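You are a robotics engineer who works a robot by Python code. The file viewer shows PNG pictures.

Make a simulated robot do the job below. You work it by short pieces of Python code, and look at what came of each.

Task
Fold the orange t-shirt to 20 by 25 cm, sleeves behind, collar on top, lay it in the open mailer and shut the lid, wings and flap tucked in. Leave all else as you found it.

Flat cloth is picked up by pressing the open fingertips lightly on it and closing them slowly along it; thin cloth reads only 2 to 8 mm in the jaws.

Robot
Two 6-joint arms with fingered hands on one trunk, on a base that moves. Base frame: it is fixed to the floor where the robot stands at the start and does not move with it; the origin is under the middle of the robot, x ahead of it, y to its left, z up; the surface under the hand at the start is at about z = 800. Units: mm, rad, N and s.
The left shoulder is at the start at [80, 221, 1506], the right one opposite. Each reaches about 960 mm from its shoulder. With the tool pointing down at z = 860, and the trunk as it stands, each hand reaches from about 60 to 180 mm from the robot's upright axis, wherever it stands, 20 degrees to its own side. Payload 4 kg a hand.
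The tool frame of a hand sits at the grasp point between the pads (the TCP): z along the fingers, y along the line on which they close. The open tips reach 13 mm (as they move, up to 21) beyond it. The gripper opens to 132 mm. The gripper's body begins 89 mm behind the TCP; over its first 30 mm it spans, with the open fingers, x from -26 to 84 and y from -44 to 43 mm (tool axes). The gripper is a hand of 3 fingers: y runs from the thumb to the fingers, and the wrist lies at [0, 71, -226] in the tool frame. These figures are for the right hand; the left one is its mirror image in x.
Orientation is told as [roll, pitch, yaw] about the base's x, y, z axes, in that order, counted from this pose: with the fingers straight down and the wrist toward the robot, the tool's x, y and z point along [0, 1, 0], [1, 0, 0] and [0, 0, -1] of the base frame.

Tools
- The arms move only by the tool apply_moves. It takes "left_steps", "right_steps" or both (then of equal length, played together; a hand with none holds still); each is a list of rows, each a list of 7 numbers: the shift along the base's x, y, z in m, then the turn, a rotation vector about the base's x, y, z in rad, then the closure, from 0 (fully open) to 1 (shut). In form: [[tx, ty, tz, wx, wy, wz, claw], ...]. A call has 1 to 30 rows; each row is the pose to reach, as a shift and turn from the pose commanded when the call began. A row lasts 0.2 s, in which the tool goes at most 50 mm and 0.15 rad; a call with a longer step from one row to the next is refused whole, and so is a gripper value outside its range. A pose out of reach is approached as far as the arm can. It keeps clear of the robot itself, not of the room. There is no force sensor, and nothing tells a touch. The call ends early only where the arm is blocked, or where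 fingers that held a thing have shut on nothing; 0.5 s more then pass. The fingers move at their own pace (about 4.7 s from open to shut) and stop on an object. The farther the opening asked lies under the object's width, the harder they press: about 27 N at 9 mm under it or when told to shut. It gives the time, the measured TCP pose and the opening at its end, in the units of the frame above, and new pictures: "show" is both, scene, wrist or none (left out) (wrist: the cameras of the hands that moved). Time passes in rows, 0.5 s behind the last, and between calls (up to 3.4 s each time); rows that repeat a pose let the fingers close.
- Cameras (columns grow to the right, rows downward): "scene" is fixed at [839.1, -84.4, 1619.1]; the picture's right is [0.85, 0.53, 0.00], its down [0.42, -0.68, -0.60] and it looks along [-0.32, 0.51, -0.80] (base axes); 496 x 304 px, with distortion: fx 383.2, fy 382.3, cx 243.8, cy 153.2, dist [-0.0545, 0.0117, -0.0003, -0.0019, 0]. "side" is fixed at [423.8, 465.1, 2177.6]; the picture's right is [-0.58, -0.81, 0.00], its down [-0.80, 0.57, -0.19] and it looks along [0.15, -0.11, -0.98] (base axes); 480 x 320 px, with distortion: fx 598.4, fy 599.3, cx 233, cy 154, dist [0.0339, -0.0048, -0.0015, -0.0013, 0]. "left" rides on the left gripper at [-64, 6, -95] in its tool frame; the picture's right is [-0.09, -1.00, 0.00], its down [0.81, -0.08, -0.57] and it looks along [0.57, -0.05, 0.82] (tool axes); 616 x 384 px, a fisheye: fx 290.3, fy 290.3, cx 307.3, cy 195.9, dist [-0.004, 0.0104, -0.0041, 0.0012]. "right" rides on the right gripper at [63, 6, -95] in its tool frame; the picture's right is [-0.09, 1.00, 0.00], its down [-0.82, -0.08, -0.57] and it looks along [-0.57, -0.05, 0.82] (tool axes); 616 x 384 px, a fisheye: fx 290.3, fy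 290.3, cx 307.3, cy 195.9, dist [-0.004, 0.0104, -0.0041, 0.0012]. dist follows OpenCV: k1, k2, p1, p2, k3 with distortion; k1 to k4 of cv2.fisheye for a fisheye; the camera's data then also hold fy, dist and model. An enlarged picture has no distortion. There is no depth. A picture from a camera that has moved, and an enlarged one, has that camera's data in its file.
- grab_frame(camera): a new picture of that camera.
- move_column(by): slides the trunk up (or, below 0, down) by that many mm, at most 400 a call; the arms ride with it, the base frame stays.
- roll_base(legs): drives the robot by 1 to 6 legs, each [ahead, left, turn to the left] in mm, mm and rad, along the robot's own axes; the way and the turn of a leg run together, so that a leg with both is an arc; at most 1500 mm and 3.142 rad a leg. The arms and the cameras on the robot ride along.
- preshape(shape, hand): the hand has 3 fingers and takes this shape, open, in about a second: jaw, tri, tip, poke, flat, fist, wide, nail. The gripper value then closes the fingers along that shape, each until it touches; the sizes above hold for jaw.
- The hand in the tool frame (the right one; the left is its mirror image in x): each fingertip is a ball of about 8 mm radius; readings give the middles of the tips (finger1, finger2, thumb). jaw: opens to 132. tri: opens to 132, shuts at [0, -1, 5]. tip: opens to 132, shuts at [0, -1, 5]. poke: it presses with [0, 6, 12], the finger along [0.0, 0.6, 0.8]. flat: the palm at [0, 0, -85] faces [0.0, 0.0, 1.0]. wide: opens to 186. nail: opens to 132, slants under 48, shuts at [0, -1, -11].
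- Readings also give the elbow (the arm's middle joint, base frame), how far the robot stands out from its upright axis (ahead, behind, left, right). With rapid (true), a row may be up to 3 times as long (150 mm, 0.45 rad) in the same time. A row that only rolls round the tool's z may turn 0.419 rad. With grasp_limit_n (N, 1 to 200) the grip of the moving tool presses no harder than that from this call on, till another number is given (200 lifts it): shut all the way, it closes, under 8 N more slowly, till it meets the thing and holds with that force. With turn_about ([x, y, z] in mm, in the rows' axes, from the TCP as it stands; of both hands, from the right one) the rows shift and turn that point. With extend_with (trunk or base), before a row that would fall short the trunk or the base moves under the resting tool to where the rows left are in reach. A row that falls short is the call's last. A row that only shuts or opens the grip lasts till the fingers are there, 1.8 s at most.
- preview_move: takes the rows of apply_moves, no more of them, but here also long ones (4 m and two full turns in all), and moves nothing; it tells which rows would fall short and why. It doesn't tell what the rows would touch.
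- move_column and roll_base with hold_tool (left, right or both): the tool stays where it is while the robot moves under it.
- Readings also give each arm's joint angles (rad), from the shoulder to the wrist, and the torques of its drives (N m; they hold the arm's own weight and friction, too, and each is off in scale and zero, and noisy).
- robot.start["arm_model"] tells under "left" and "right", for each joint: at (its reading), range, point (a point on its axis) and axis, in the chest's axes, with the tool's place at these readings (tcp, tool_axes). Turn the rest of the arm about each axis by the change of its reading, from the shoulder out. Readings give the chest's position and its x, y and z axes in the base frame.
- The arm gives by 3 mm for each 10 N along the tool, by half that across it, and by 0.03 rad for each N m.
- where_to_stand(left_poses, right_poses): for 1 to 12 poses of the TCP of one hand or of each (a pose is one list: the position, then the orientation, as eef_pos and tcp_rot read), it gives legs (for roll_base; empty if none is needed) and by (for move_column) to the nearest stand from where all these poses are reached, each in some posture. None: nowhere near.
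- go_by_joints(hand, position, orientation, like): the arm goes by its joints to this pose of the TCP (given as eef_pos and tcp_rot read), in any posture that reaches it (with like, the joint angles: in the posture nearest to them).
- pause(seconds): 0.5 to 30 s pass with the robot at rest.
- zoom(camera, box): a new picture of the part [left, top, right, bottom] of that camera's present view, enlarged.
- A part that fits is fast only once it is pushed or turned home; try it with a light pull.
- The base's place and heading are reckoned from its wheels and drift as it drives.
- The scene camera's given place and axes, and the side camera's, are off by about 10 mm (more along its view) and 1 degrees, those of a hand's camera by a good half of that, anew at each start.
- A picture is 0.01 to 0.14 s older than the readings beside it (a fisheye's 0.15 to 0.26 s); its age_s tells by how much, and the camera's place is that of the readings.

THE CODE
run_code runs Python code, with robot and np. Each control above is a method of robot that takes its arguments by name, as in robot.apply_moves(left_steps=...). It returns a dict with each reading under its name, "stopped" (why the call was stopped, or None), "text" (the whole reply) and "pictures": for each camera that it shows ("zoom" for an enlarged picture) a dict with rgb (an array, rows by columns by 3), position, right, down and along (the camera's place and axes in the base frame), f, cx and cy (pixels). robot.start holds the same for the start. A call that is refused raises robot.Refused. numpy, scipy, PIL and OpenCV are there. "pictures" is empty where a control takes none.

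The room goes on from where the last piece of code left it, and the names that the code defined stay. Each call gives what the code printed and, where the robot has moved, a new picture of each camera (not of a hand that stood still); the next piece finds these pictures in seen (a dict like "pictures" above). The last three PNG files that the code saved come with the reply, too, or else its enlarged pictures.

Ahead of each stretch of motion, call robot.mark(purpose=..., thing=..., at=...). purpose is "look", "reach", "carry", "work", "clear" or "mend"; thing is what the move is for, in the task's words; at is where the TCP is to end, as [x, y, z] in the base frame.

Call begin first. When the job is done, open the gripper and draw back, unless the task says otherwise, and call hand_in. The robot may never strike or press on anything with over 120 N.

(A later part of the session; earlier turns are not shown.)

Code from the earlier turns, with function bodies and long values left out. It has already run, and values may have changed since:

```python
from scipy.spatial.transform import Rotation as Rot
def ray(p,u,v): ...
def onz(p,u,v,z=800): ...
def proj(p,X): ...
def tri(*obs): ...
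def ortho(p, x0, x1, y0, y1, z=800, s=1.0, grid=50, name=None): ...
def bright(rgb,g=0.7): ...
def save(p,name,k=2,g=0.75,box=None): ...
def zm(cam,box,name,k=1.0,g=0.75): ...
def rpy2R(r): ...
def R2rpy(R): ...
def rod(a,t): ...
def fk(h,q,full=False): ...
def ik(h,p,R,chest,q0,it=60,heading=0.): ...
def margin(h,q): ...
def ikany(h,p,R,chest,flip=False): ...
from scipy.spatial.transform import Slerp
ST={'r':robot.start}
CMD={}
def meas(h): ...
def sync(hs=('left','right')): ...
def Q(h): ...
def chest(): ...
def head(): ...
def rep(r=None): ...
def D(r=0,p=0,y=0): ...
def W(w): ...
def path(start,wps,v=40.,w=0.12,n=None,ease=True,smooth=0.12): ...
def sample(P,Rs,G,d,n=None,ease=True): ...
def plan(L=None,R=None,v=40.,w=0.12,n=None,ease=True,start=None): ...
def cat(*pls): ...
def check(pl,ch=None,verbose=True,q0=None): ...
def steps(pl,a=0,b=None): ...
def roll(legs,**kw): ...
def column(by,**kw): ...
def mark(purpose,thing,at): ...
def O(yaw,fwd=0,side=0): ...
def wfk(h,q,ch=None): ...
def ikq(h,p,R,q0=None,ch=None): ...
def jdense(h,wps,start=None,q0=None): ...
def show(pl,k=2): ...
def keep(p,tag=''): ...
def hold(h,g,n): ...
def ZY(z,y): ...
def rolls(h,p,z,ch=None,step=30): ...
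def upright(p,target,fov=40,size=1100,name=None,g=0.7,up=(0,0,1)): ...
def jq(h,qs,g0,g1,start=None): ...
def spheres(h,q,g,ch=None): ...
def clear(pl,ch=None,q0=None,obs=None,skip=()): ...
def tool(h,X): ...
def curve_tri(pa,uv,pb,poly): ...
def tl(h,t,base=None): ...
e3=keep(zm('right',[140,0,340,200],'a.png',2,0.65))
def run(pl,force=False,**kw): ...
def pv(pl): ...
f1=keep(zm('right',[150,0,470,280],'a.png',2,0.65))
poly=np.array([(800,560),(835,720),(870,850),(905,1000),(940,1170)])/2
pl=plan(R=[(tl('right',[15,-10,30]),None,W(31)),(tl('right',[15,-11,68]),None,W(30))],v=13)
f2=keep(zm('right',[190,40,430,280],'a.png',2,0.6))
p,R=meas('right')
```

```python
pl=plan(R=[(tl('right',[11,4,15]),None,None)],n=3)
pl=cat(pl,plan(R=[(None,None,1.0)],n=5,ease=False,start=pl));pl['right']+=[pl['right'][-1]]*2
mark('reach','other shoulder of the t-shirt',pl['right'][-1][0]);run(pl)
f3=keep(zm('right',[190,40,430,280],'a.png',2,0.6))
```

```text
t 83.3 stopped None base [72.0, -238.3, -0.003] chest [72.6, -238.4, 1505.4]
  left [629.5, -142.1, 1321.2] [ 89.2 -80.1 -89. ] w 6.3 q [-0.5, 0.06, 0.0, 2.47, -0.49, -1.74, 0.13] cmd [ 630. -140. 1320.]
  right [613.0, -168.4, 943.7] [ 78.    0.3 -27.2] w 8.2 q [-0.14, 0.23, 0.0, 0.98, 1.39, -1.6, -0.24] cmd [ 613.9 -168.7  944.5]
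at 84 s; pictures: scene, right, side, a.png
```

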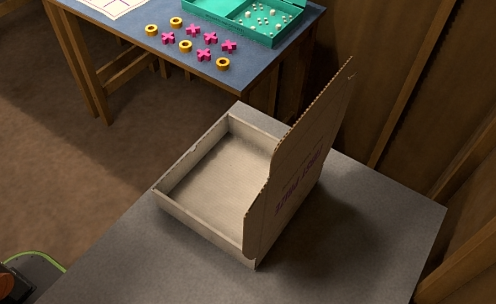

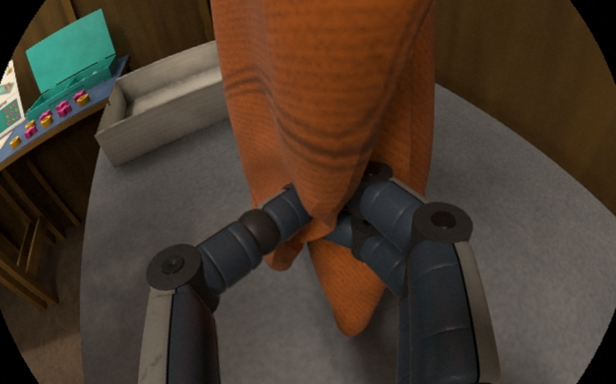

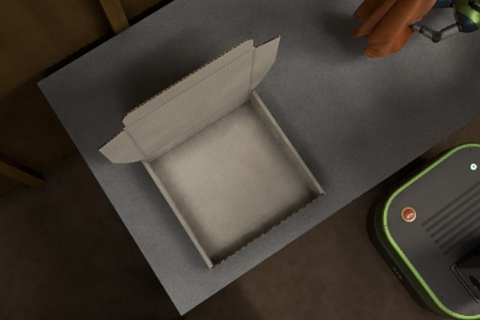

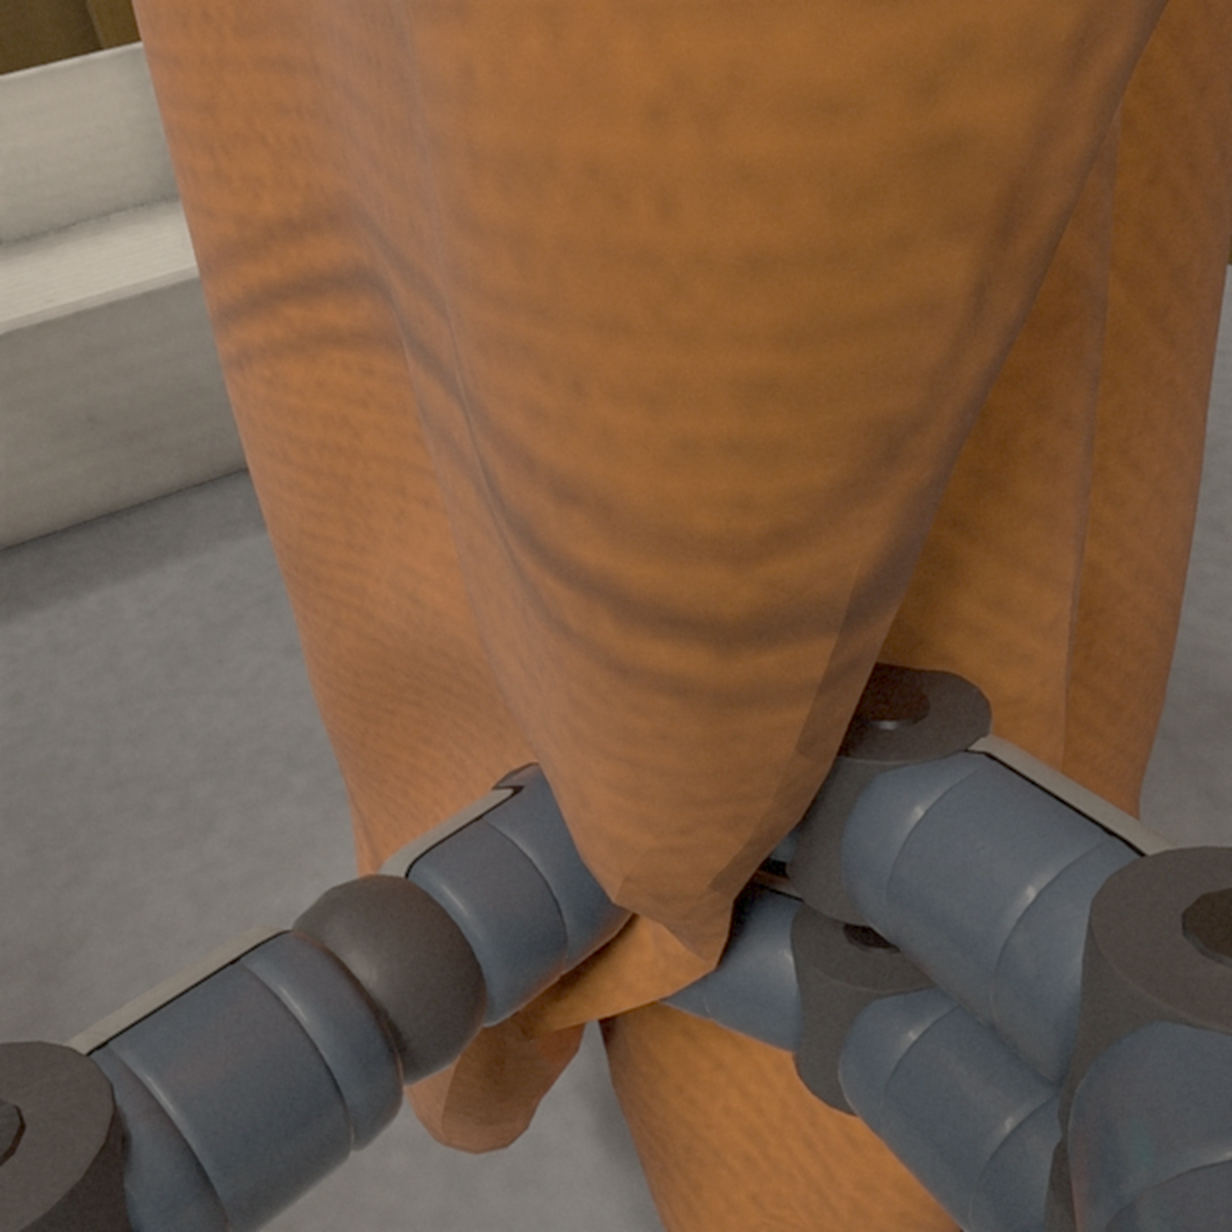

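```python
N=8;Lw=[];Rw=[]
pL0,RL0=CMD['left'];pR0,RR0=CMD['right']
pL1=np.array([720,-55,1300.]);RL1=O(0,85);RR1=O(0,85)
v0=pR0-pL0;a0=np.arctan2(-v0[1],-v0[2])
for t in np.linspace(0,1,N+1)[1:]:
    pl_=pL0+(pL1-pL0)*t+np.array([0,0,25*np.sin(np.pi*t)]);a=a0+(np.pi/2-a0)*t;d=np.hypot(v0[1],v0[2])*(1-t)+368*t-22*np.sin(np.pi*t)
    pr_=pl_+np.array([v0[0]*(1-t),-d*np.sin(a),-d*np.cos(a)])
    Lw.append((pl_,Slerp([0,1],Rot.from_matrix([RL0,RL1]))(t).as_matrix(),None))
    Rw.append((pr_,Slerp([0,1],Rot.from_matrix([RR0,RR1]))(t).as_matrix(),None))
pl=plan(L=Lw,R=Rw,v=30,w=0.11);check(pl);clear(pl);pv(pl)
```

```text
left 19 rows bad [] min margin 0.10 (0, 2) max dq 0.03 q [-0.1, 0.2, 2.27, -0.07, -1.69, 0.06]
right 19 rows bad [] min margin 0.30 (18, 2) max dq 0.14 q [-0.11, 0.2, 2.27, -0.08, -1.69, 0.07]
clear {} arms (196, 17, 'cam', 'cam')
['every row is in reach']
at 84 s; pictures: scene, side
```

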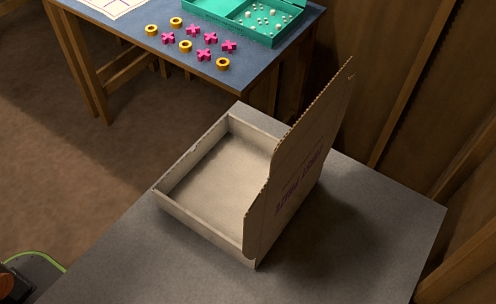

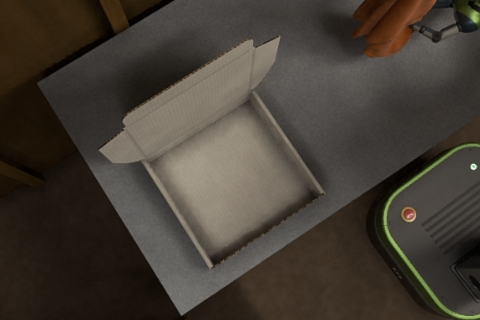

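```python
mark('work','t-shirt, spread by its shoulders',pL1);run(pl)
g1=keep(zm('left',[250,0,616,384],'a.png',1.5,0.65))
g2=keep(zm('right',[0,0,366,384],'b.png',1.5,0.65))
g3=keep(zm('side',[300,0,480,120],'c.png',2,0.65))
```

```text
t 88.1 stopped None base [72.0, -238.3, -0.003] chest [72.9, -238.4, 1505.4]
  left [719.0, -57.6, 1301.4] [ -1.7 -85.1   1.6] w 6.3 q [-0.11, 0.2, 0.0, 2.29, -0.08, -1.7, 0.07] cmd [ 720.  -55. 1300.]
  right [719.0, -422.4, 1299.6] [  1.  -85.   -1.2] w 6.3 q [-0.11, 0.19, 0.0, 2.28, -0.08, -1.7, 0.07] cmd [ 720. -423. 1300.]
at 90 s; pictures: scene, right, left, side, a.png, b.png, c.png
```

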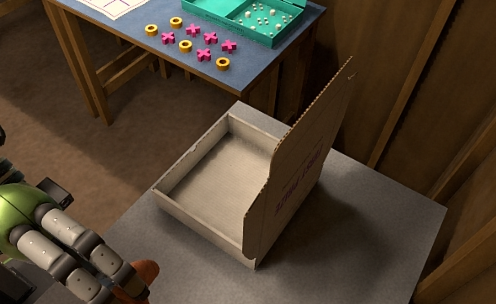

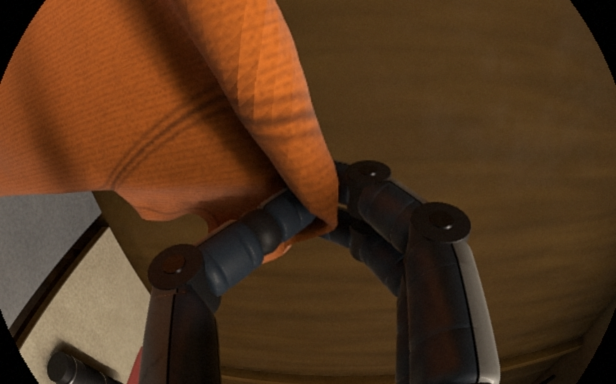

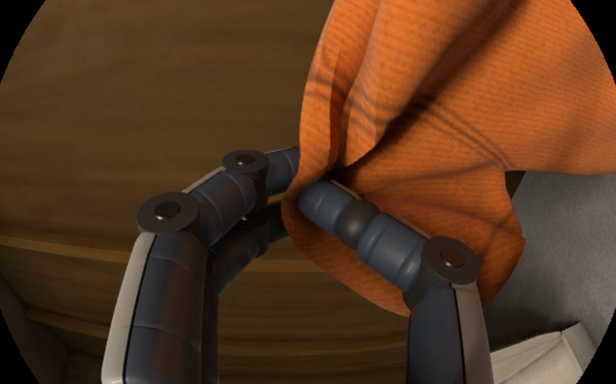

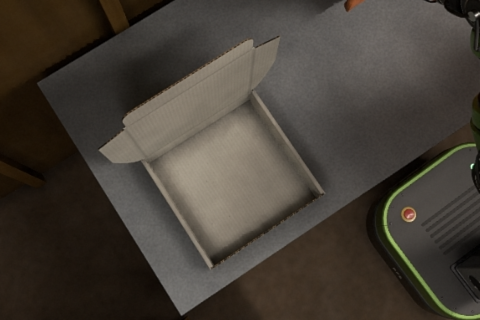

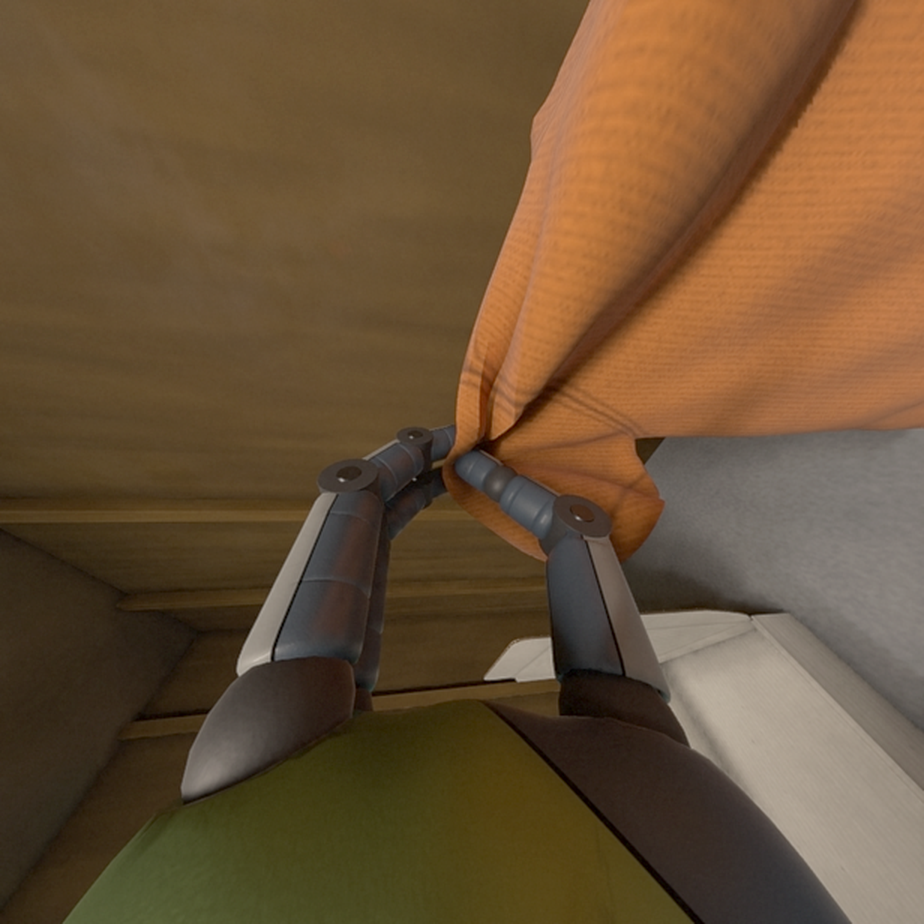

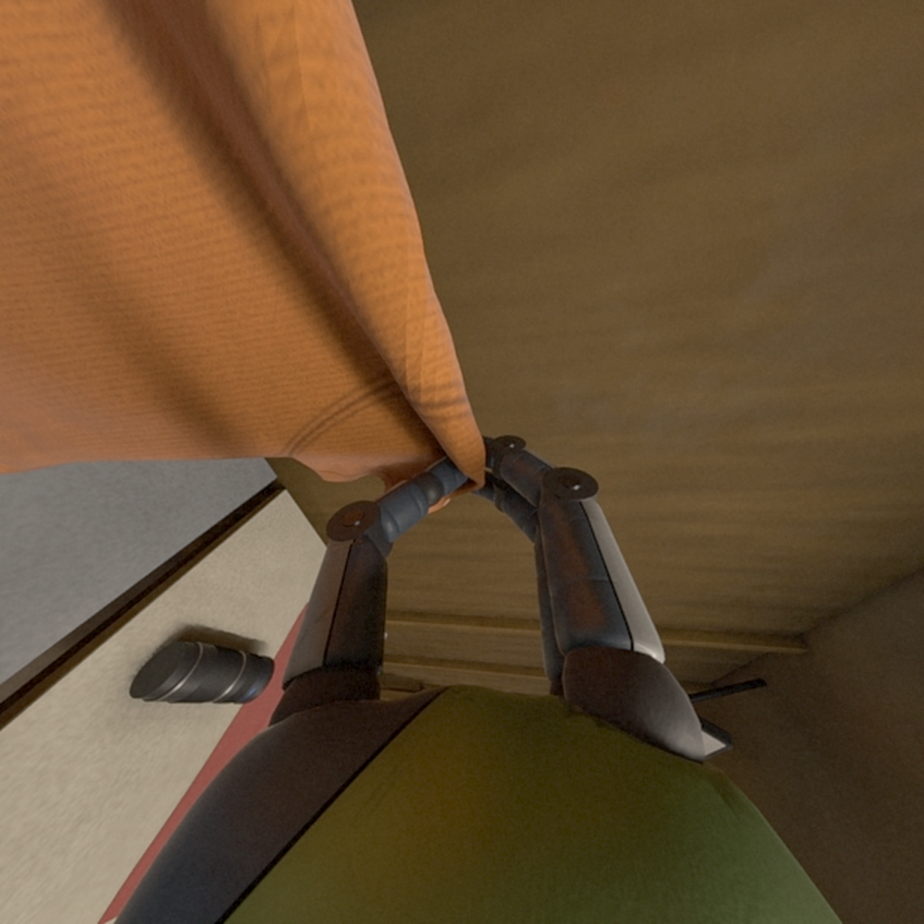

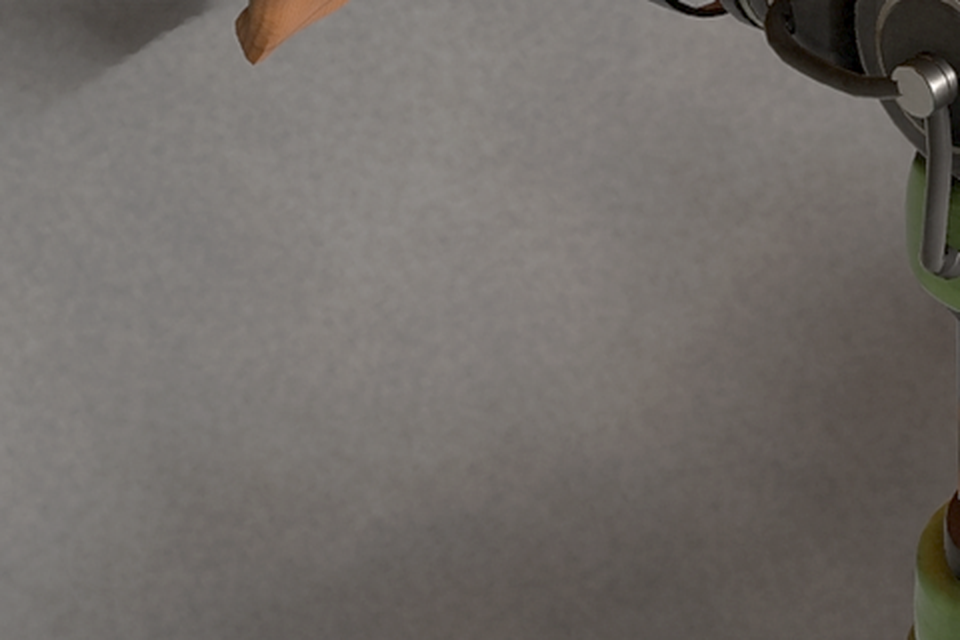

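```python
yc=-239.
def both(seq,half):
    L=[([x,yc+half,z],O(0,f),g) for x,z,f,g in seq];R=[([x,yc-half,z],O(0,f),g) for x,z,f,g in seq];return L,R
L,R=both([(840,1305,85,None),(890,1285,83,None),(895,1250,82,None),(865,1195,80,None),(780,1100,72,None),(640,960,58,None),(535,865,45,None),(490,838,38,None),(445,830,35,None)],187)
pl=plan(L=L,R=R,v=33);check(pl);clear(pl);pv(pl)
```

```text
left 28 rows bad [] min margin 0.33 (0, 2) max dq 0.13 q [-0.14, -0.39, 1.81, 0.01, -1.51, 0.14]
right 28 rows bad [] min margin 0.33 (0, 4) max dq 0.13 q [-0.16, -0.39, 1.81, 0.01, -1.51, 0.15]
clear {('left', 'table'): (14, 27, 'tip'), ('left', 'wall'): (113, 6, 'tip'), ('right', 'table'): (14, 27, 'tip'), ('right', 'wall'): (113, 6, 'tip')} arms (197, 0, 'cam', 'cam')
['every row is in reach']
at 90 s; pictures: scene, side
```

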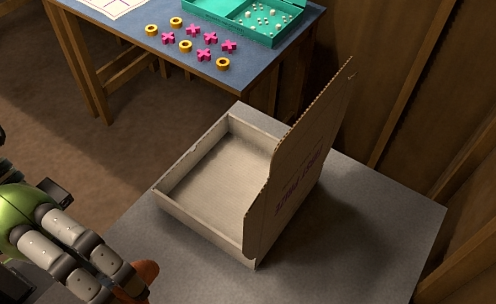

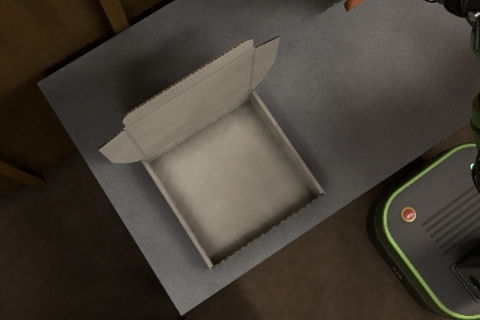

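```python
L,R=both([(840,1305,85,None),(890,1285,83,None),(895,1250,82,None),(865,1195,80,None),(780,1100,72,None),(640,960,58,None),(545,868,45,None),(500,838,38,None),(455,828,33,None)],187)
pl=plan(L=L,R=R,v=33)
mark('carry','t-shirt, laid flat face down',[455,yc+187,828]);run(pl)
g1=keep(zm('left',[0,0,616,384],'a.png',1.5,0.65))
g2=keep(zm('right',[0,0,616,384],'b.png',1.5,0.65))
g3=keep(zm('side',[280,0,480,130],'c.png',2,0.65))
```

```text
t 96.5 stopped None base [72.0, -238.3, -0.003] chest [70.6, -238.3, 1505.4]
  left [453.3, -54.2, 830.0] [ -0.1 -32.9   0.1] w 6.3 q [-0.15, -0.35, 0.0, 1.79, 0.02, -1.56, 0.15] cmd [455. -52. 828.]
  right [454.2, -425.8, 827.6] [ -0.2 -32.7  -0.3] w 5.3 q [-0.14, -0.34, 0.0, 1.78, 0.02, -1.56, 0.15] cmd [ 455. -426.  828.]
at 97 s; pictures: scene, right, left, side, a.png, b.png, c.png
```

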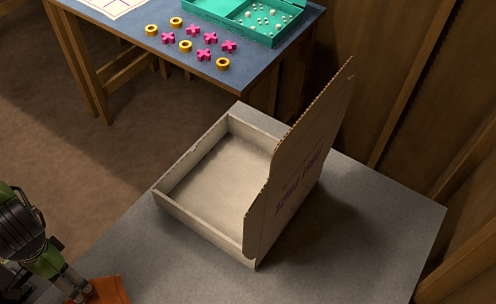

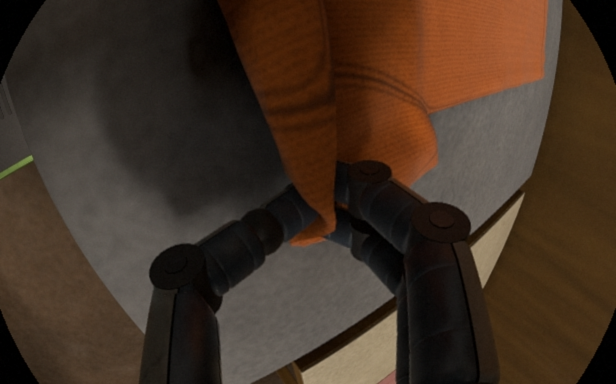

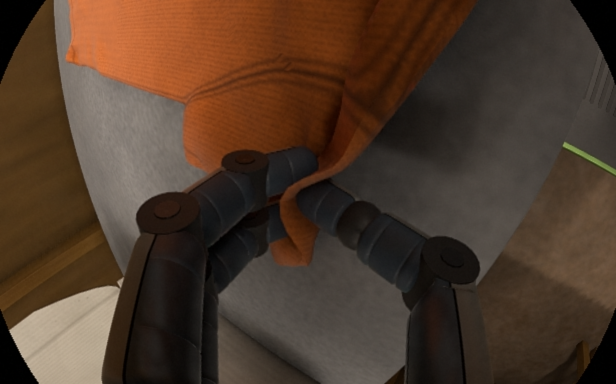

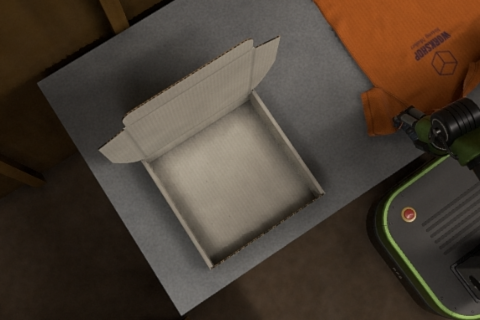

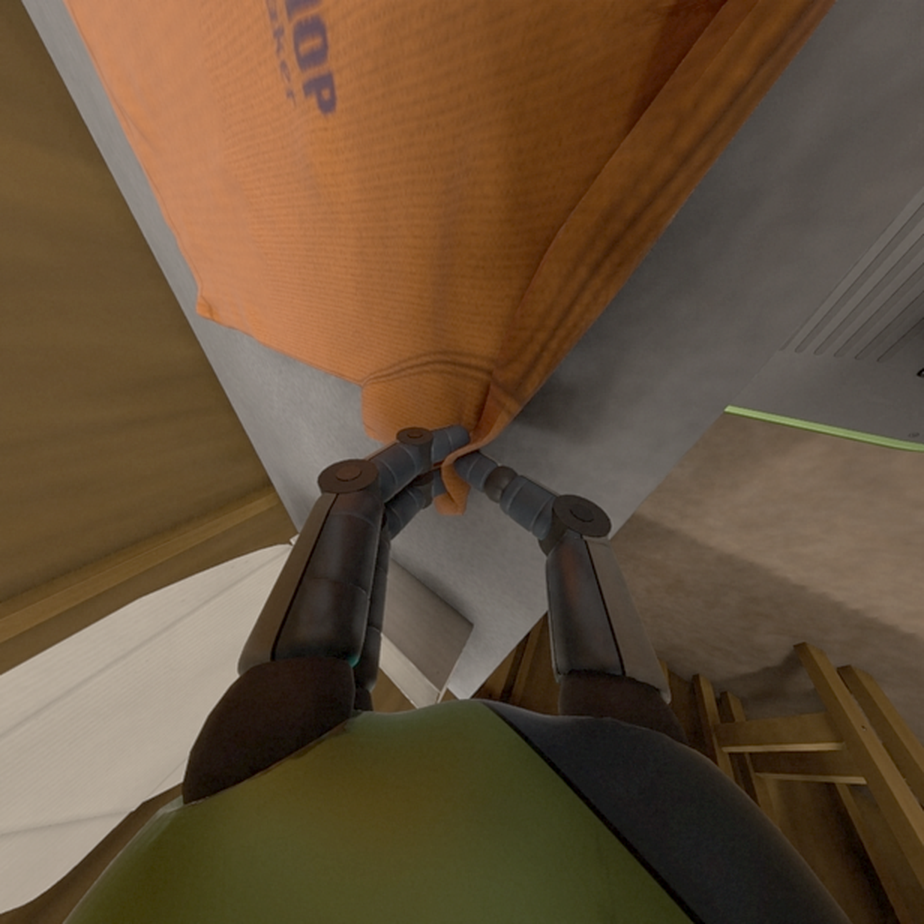

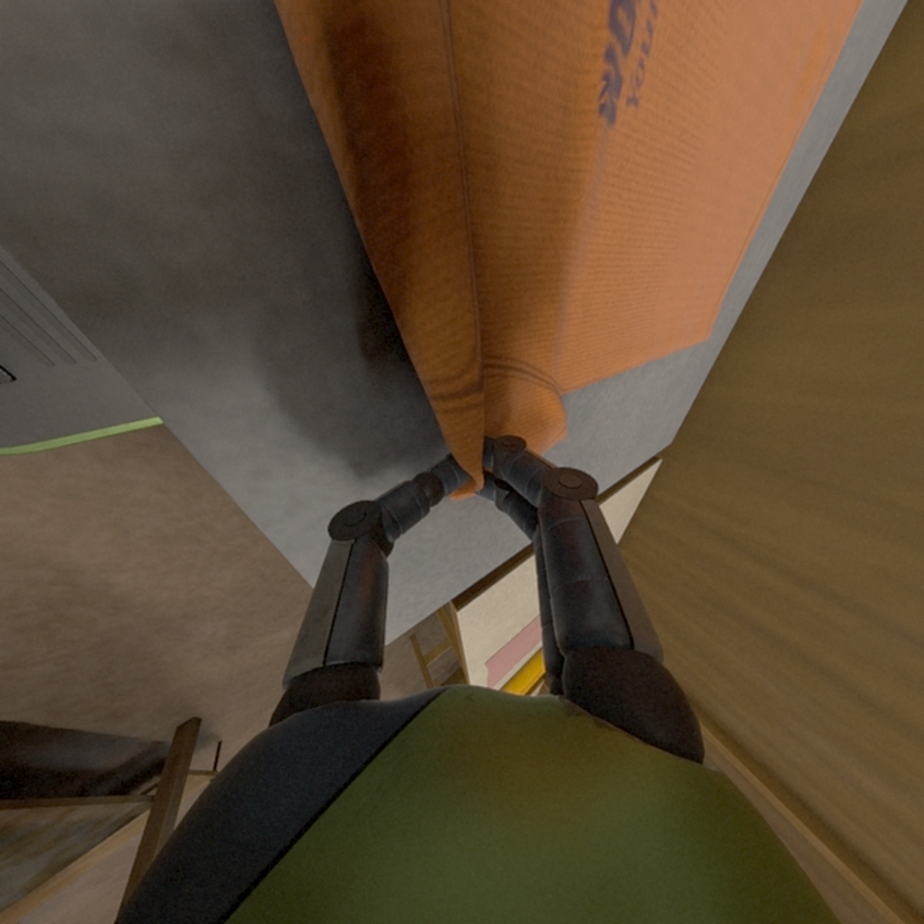

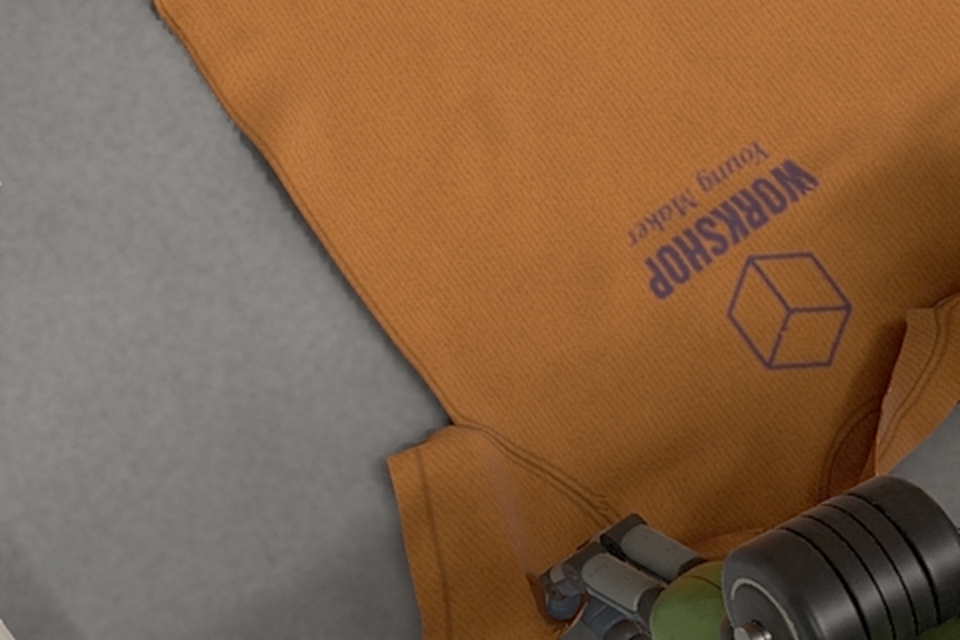

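```python
for nm,p,uv in [('L hem corner',g1,(197,315)),('L armpit',g1,(362,385)),('R hem corner',g2,(710,338)),('R armpit',g2,(560,392))]:
    print(nm,onz(p,uv[0]/1.5,uv[1]/1.5,804))
for nm,uv in [('hem',(152,5)),('armpit',(455,425)),('cuff low',(388,460)),('neck front',(850,415)),('flap',(905,310)),('logo',(790,312))]:
    print(nm,onz(g3,uv[0]/2,uv[1]/2,804))
g4=keep(zm('side',[400,30,480,130],'a.png',2.5,0.6))
g5=keep(zm('scene',[30,240,150,304],'b.png',2,0.6))
```

```text
L hem corner [929.9 -75.7 804. ]
L armpit [567.5 -60.  804. ]
R hem corner [ 884.7 -429.7  804. ]
R armpit [ 562.9 -424.   804. ]
hem [840.1 -69.5 804. ]
armpit [574.7 -57.6 804. ]
cuff low [579.8 -19.5 804. ]
neck front [ 465.  -220.1  804. ]
flap [ 491.2 -277.3  804. ]
logo [ 523.8 -229.9  804. ]
at 97 s; pictures: a.png, b.png
```

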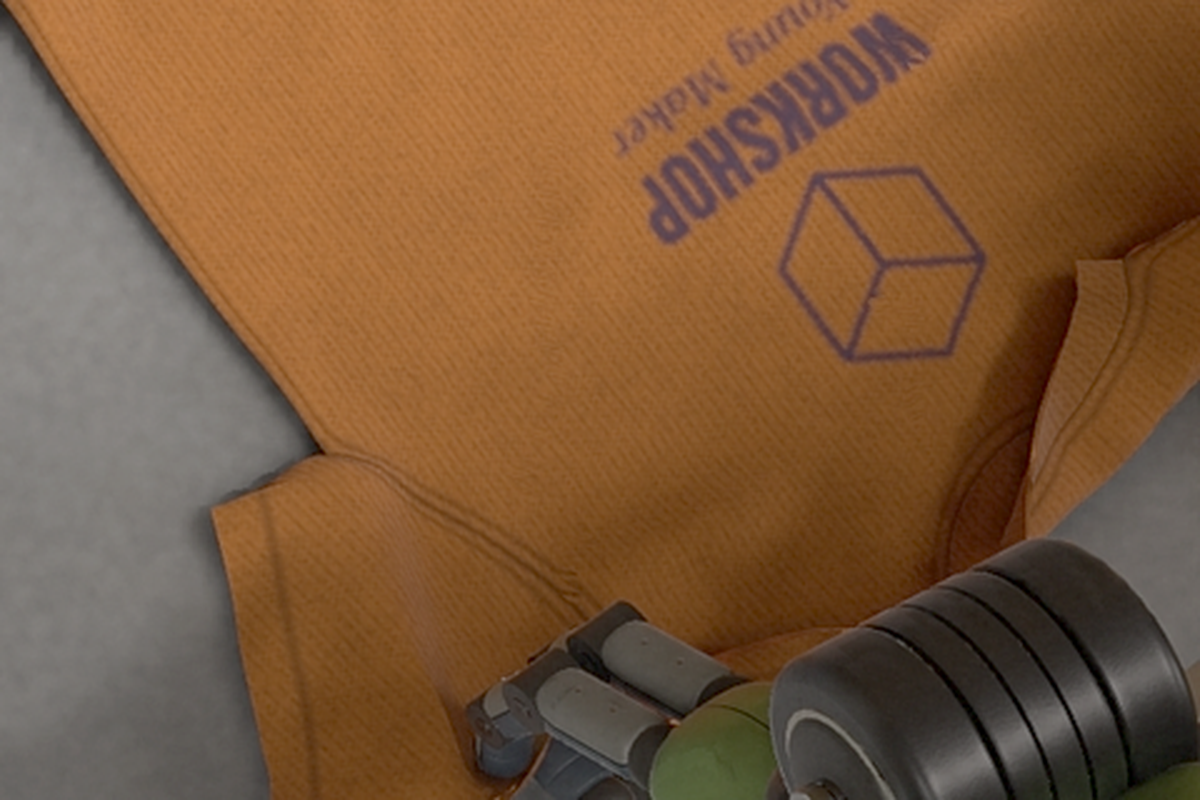

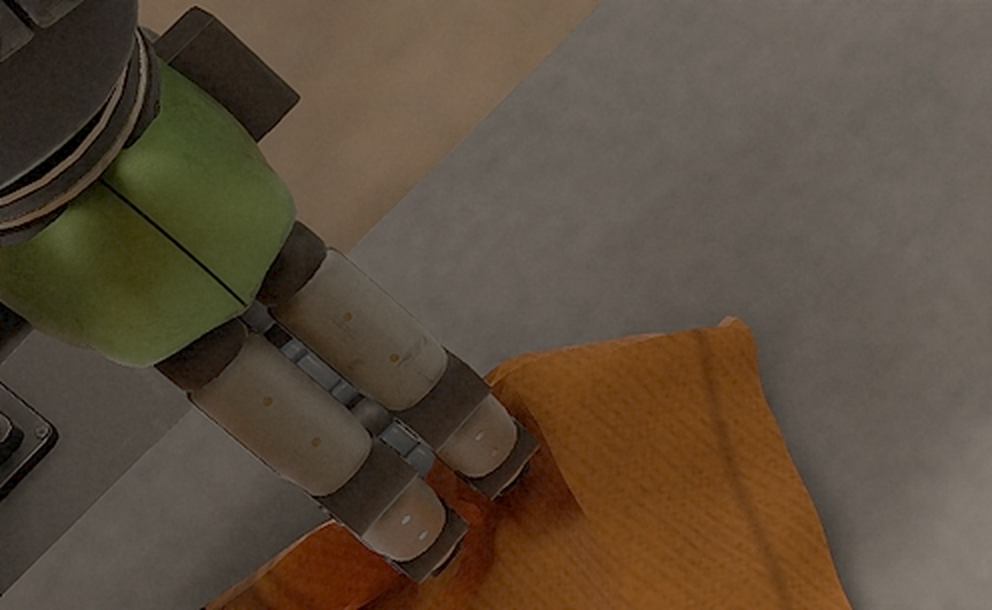

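```python
def feas(h,p,R,ch):
    q=ikq(h,p,R,q0=np.array([0,0.4,1.2,0,-1.4,0]),ch=ch)
    return None if q is None or q[4]>0 else (np.round(q,2).tolist(),round(margin(h,q).min(),2))
for bx,cz in [(150,1505),(200,1505),(200,1450),(150,1400),(200,1400),(250,1505)]:
    ch=[bx,-238,cz];print(bx,cz)
    for f in (15,25,35): print('   final lay',f,feas('right',[850,-426,826],O(0,f),ch))
    print('   mid',feas('right',[620,-426,1020],O(0,55),ch))
    for f in (0,15,30): print('   cross far',f,feas('right',[870,-324,808],O(-90,f),ch),' near',feas('right',[420,-324,830],O(-90,f-15),ch))
print(feas('right',[387,-426,1290],O(0,88),[-168,-238,1505]),feas('right',[615,-426,1020],O(0,55),[-168,-238,1505]))
```

```text
150 1505
   final lay 15 None
   final lay 25 None
   final lay 35 ([-0.07, 0.67, 0.45, 0.0, -1.21, 0.06], np.float64(0.42))
   mid ([-0.14, -0.33, 2.21, -0.04, -1.63, 0.13], np.float64(0.35))
   cross far 0 None  near ([-0.26, -0.29, 1.72, 0.74, -1.49, 1.84], np.float64(0.52))
   cross far 15 None  near ([-0.33, -0.44, 1.85, 0.7, -1.23, 1.72], np.float64(0.71))
   cross far 30 None  near ([-0.46, -0.57, 1.89, 0.68, -0.89, 1.61], np.float64(0.58))
200 1505
   final lay 15 None
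   final lay 25 ([-0.07, 0.57, 0.66, 0.02, -1.49, 0.06], np.float64(0.51))
   final lay 35 ([-0.07, 0.4, 0.91, 0.0, -1.4, 0.07], np.float64(0.61))
   mid ([-0.18, -0.47, 2.31, -0.05, -1.58, 0.17], np.float64(0.26))
   cross far 0 None  near ([-0.32, -0.42, 1.81, 0.75, -1.43, 1.86], np.float64(0.58))
   cross far 15 None  near ([-0.44, -0.56, 1.91, 0.7, -1.13, 1.76], np.float64(0.59))
   cross far 30 ([-0.14, 0.43, 0.71, 0.96, -0.8, 0.93], np.float64(0.68))  near ([-0.66, -0.68, 1.94, 0.62, -0.72, 1.77], np.float64(0.47))
200 1450
   final lay 15 ([-0.06, 0.66, 0.67, 0.02, -1.77, 0.06], np.float64(0.23))
   final lay 25 ([-0.07, 0.48, 0.98, 0.02, -1.72, 0.06], np.float64(0.29))
   final lay 35 ([-0.07, 0.35, 1.15, 0.0, -1.59, 0.07], np.float64(0.41))
   mid ([-0.18, -0.43, 2.45, -0.05, -1.76, 0.16], np.float64(0.12))
   cross far 0 None  near ([-0.32, -0.45, 1.99, 0.74, -1.54, 1.96], np.float64(0.47))
   cross far 15 ([-0.13, 0.51, 0.83, 0.75, -1.12, 1.33], np.float64(0.8))  near ([-0.44, -0.6, 2.09, 0.66, -1.24, 1.86], np.float64(0.47))
   cross far 30 ([-0.14, 0.33, 1.04, 0.81, -0.94, 1.17], np.float64(1.01))  near ([-0.66, -0.73, 2.12, 0.55, -0.83, 1.88], np.float64(0.42))
150 1400
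   final lay 15 ([-0.06, 0.91, 0.35, 0.02, -1.7, 0.05], np.float64(0.31))
   final lay 25 ([-0.06, 0.64, 0.85, 0.01, -1.76, 0.06], np.float64(0.25))
   final lay 35 ([-0.07, 0.49, 1.08, 0.0, -1.66, 0.06], np.float64(0.35))
   mid ([-0.14, -0.21, 2.45, -0.04, -1.98, 0.12], np.float64(0.03))
   cross far 0 None  near ([-0.26, -0.32, 2.05, 0.75, -1.71, 2.04], np.float64(0.29))
   cross far 15 ([-0.12, 0.66, 0.72, 0.74, -1.15, 1.36], np.float64(0.68))  near ([-0.33, -0.48, 2.18, 0.66, -1.46, 1.91], np.float64(0.39))
   cross far 30 ([-0.13, 0.46, 1.0, 0.77, -1.01, 1.22], np.float64(0.96))  near ([-0.46, -0.64, 2.24, 0.58, -1.12, 1.8], np.float64(0.33))
200 1400
   final lay 15 ([-0.06, 0.6, 0.93, 0.03, -1.97, 0.06], np.float64(0.04))
   final lay 25 ([-0.07, 0.46, 1.16, 0.02, -1.88, 0.07], np.float64(0.12))
   final lay 35 ([-0.07, 0.33, 1.32, 0.0, -1.75, 0.07], np.float64(0.26))
   mid ([-0.18, -0.36, 2.56, -0.05, -1.95, 0.15], np.float64(0.01))
   cross far 0 ([-0.11, 0.69, 0.68, 0.71, -1.35, 1.53], np.float64(0.65))  near ([-0.32, -0.46, 2.14, 0.74, -1.64, 2.06], np.float64(0.36))
   cross far 15 ([-0.13, 0.46, 1.06, 0.7, -1.25, 1.46], np.float64(0.75))  near ([-0.44, -0.62, 2.25, 0.64, -1.35, 1.95], np.float64(0.32))
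   cross far 30 ([-0.14, 0.29, 1.24, 0.73, -1.06, 1.3], np.float64(0.95))  near ([-0.66, -0.76, 2.28, 0.5, -0.94, 1.96], np.float64(0.28))
250 1505
   final lay 15 ([-0.07, 0.52, 0.75, 0.03, -1.71, 0.06], np.float64(0.3))
   final lay 25 ([-0.07, 0.36, 1.01, 0.02, -1.63, 0.07], np.float64(0.38))
   final lay 35 ([-0.08, 0.23, 1.16, 0.01, -1.48, 0.08], np.float64(0.53))
   mid ([-0.23, -0.63, 2.39, -0.06, -1.51, 0.23], np.float64(0.18))
   cross far 0 None  near ([-0.41, -0.54, 1.87, 0.76, -1.33, 1.89], np.float64(0.62))
   cross far 15 ([-0.14, 0.39, 0.84, 0.79, -1.04, 1.26], np.float64(0.81))  near ([-0.62, -0.67, 1.96, 0.69, -0.96, 1.88], np.float64(0.48))
   cross far 30 ([-0.16, 0.23, 1.01, 0.88, -0.84, 1.05], np.float64(0.97))  near ([-1.09, -0.76, 1.96, 0.27, -0.49, 2.37], np.float64(0.39))
([-0.14, -0.07, 2.52, -0.1, -1.62, 0.09], np.float64(0.04)) ([-0.07, 0.52, 1.18, -0.02, -1.44, 0.06], np.float64(0.56))
at 97 s; pictures: none, as the robot has not moved
```

```python
L,R=both([(480,890,40,None),(580,1080,62,None),(635,1230,80,None),(635,1295,88,None)],186)
pl=plan(L=L,R=R,v=38);check(pl);clear(pl)
mark('mend','t-shirt, lifted to lay it face down',[635,yc+186,1295]);run(pl)
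mark('mend','t-shirt, brought to the near edge',[390,yc+186,1295]);r=roll([[-245,0,0]])
g1=keep(zm('left',[0,0,616,384],'a.png',1.2,0.65))
g3=keep(zm('side',[330,40,480,200],'c.png',2.5,0.65))
```

```text
left 16 rows bad [] min margin 0.06 (15, 2) max dq 0.09 q [-0.12, -0.04, 2.51, -0.09, -1.63, 0.08]
right 16 rows bad [] min margin 0.06 (15, 2) max dq 0.09 q [-0.14, -0.04, 2.5, -0.1, -1.64, 0.08]
clear {('left', 'table'): (23, 0, 'tip'), ('right', 'table'): (23, 0, 'tip')} arms (200, 15, 'cam', 'cam')
t 101.2 stopped None base [72.0, -238.3, -0.003] chest [72.0, -238.2, 1505.4]
  left [634.5, -54.8, 1295.9] [ -4.6 -88.    4.7] w 6.3 q [-0.14, -0.04, 0.0, 2.52, -0.1, -1.64, 0.09] cmd [ 635.  -53. 1295.]
  right [635.5, -424.1, 1294.3] [ -4.4 -87.6   4.4] w 5.3 q [-0.13, -0.04, 0.0, 2.52, -0.1, -1.65, 0.08] cmd [ 635. -425. 1295.]
t 103.3 stopped None base [-175.6, -237.4, -0.001] chest [-165.8, -239.6, 1505.3]
  left [396.5, -54.8, 1294.2] [ -4.4 -87.9   4.7] w 6.3 q [-0.14, -0.04, 0.0, 2.52, -0.11, -1.64, 0.09] cmd [ 396.5  -54.8 1294.2]
  right [398.4, -423.7, 1292.1] [ -4.  -87.5   4.1] w 5.3 q [-0.13, -0.04, 0.0, 2.52, -0.1, -1.65, 0.08] cmd [ 398.4 -423.7 1292.1]
at 104 s; pictures: scene, right, left, side, a.png, c.png
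```

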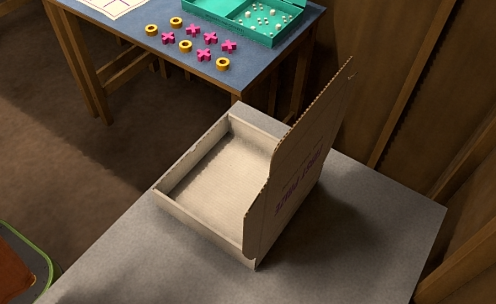

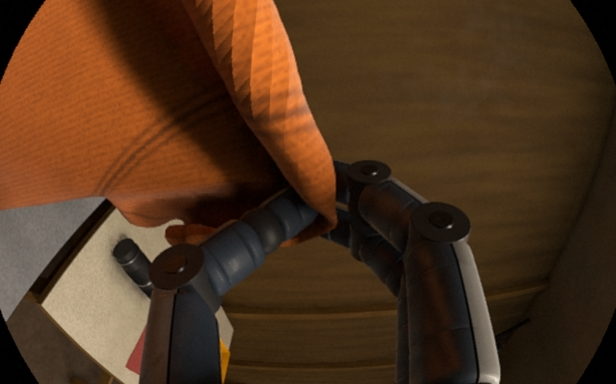

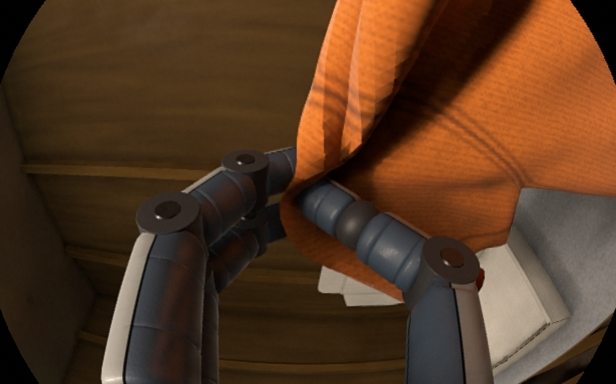

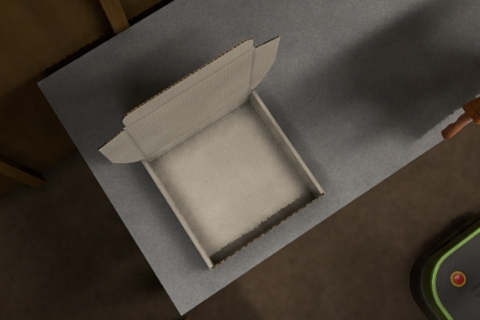

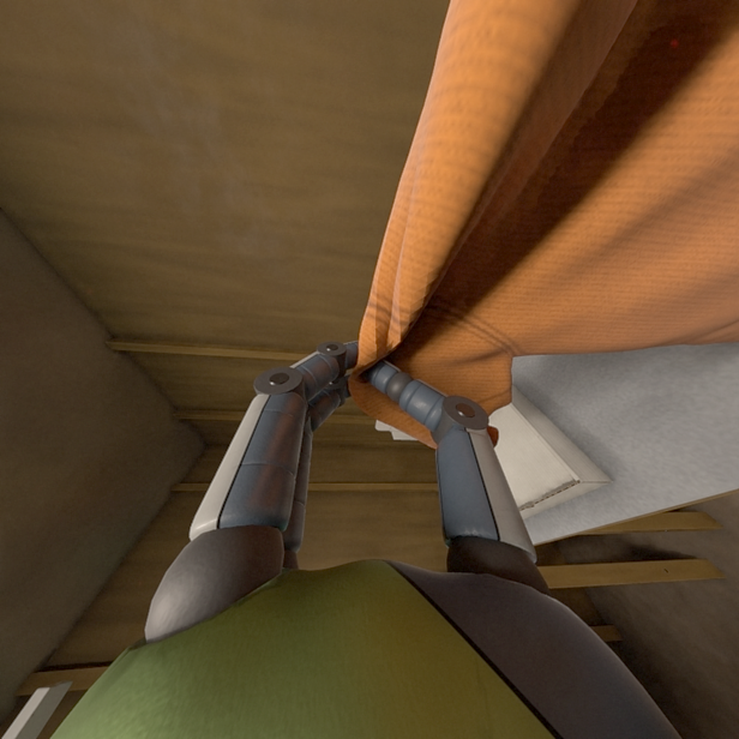

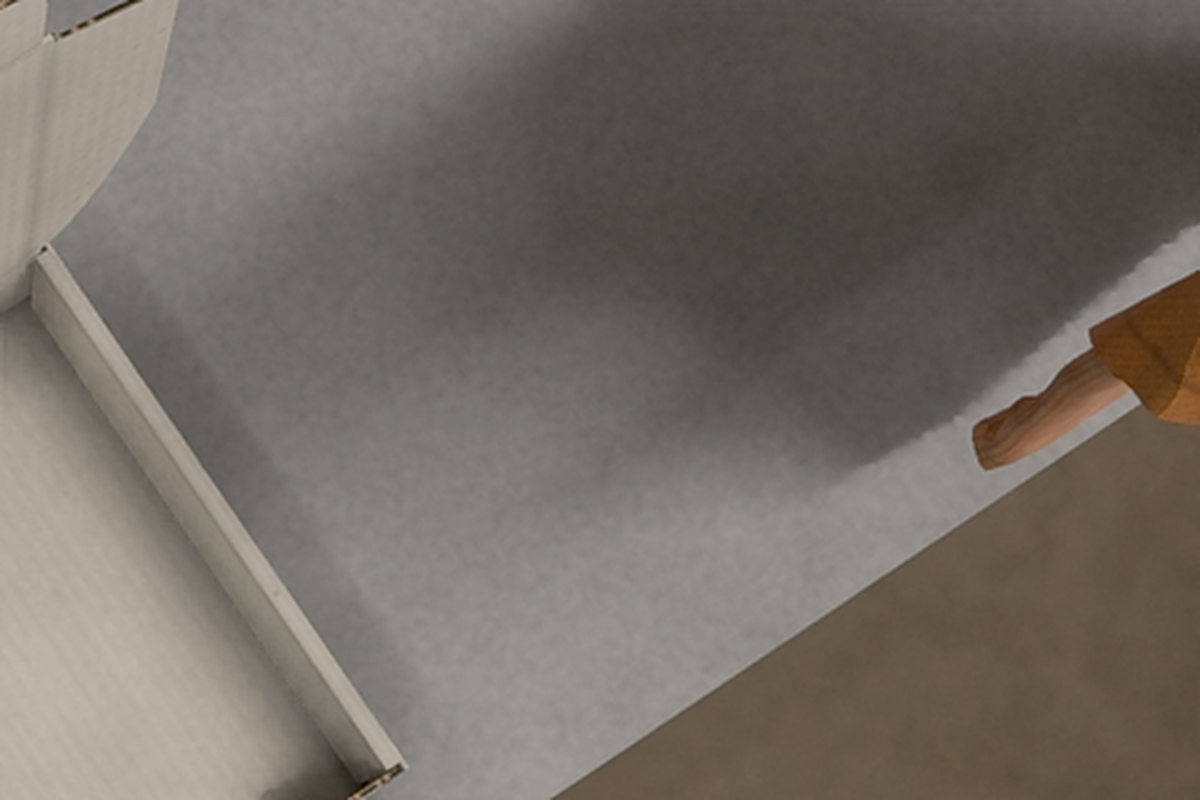

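```python
L,R=both([(402,1258,86,None),(432,1210,82,None),(520,1125,70,None),(615,1035,56,None)],185)
pl=plan(L=L,R=R,v=30);check(pl);clear(pl)
mark('carry','t-shirt, laid flat face down',[615,yc+185,1035]);run(pl)
print(feas('right',[615,-426,1035],O(0,56),[210,-238,1505]),feas('right',[615,-426,1035],O(0,56),[230,-238,1505]))
g3=keep(zm('side',[330,0,480,160],'c.png',2.5,0.65))
```

```text
left 14 rows bad [] min margin 0.07 (0, 2) max dq 0.14 q [-0.06, 0.5, 1.25, -0.01, -1.47, 0.06]
right 14 rows bad [] min margin 0.08 (0, 2) max dq 0.14 q [-0.07, 0.5, 1.24, -0.02, -1.47, 0.07]
clear {} arms (197, 0, 'cam', 'cam')
t 108.8 stopped None base [-176.1, -237.3, -0.001] chest [-168.2, -239.6, 1505.4]
  left [611.0, -53.7, 1036.6] [ -0.3 -56.4   0.4] w 6.3 q [-0.07, 0.49, 0.0, 1.28, -0.02, -1.48, 0.06] cmd [ 615.  -54. 1035.]
  right [610.3, -424.2, 1036.8] [  0.4 -56.2  -0.4] w 5.3 q [-0.06, 0.49, 0.0, 1.29, -0.01, -1.49, 0.06] cmd [ 615. -424. 1035.]
([-0.19, -0.53, 2.38, -0.05, -1.58, 0.18], np.float64(0.19)) ([-0.22, -0.59, 2.41, -0.06, -1.55, 0.21], np.float64(0.16))
at 109 s; pictures: scene, right, left, side, c.png
```

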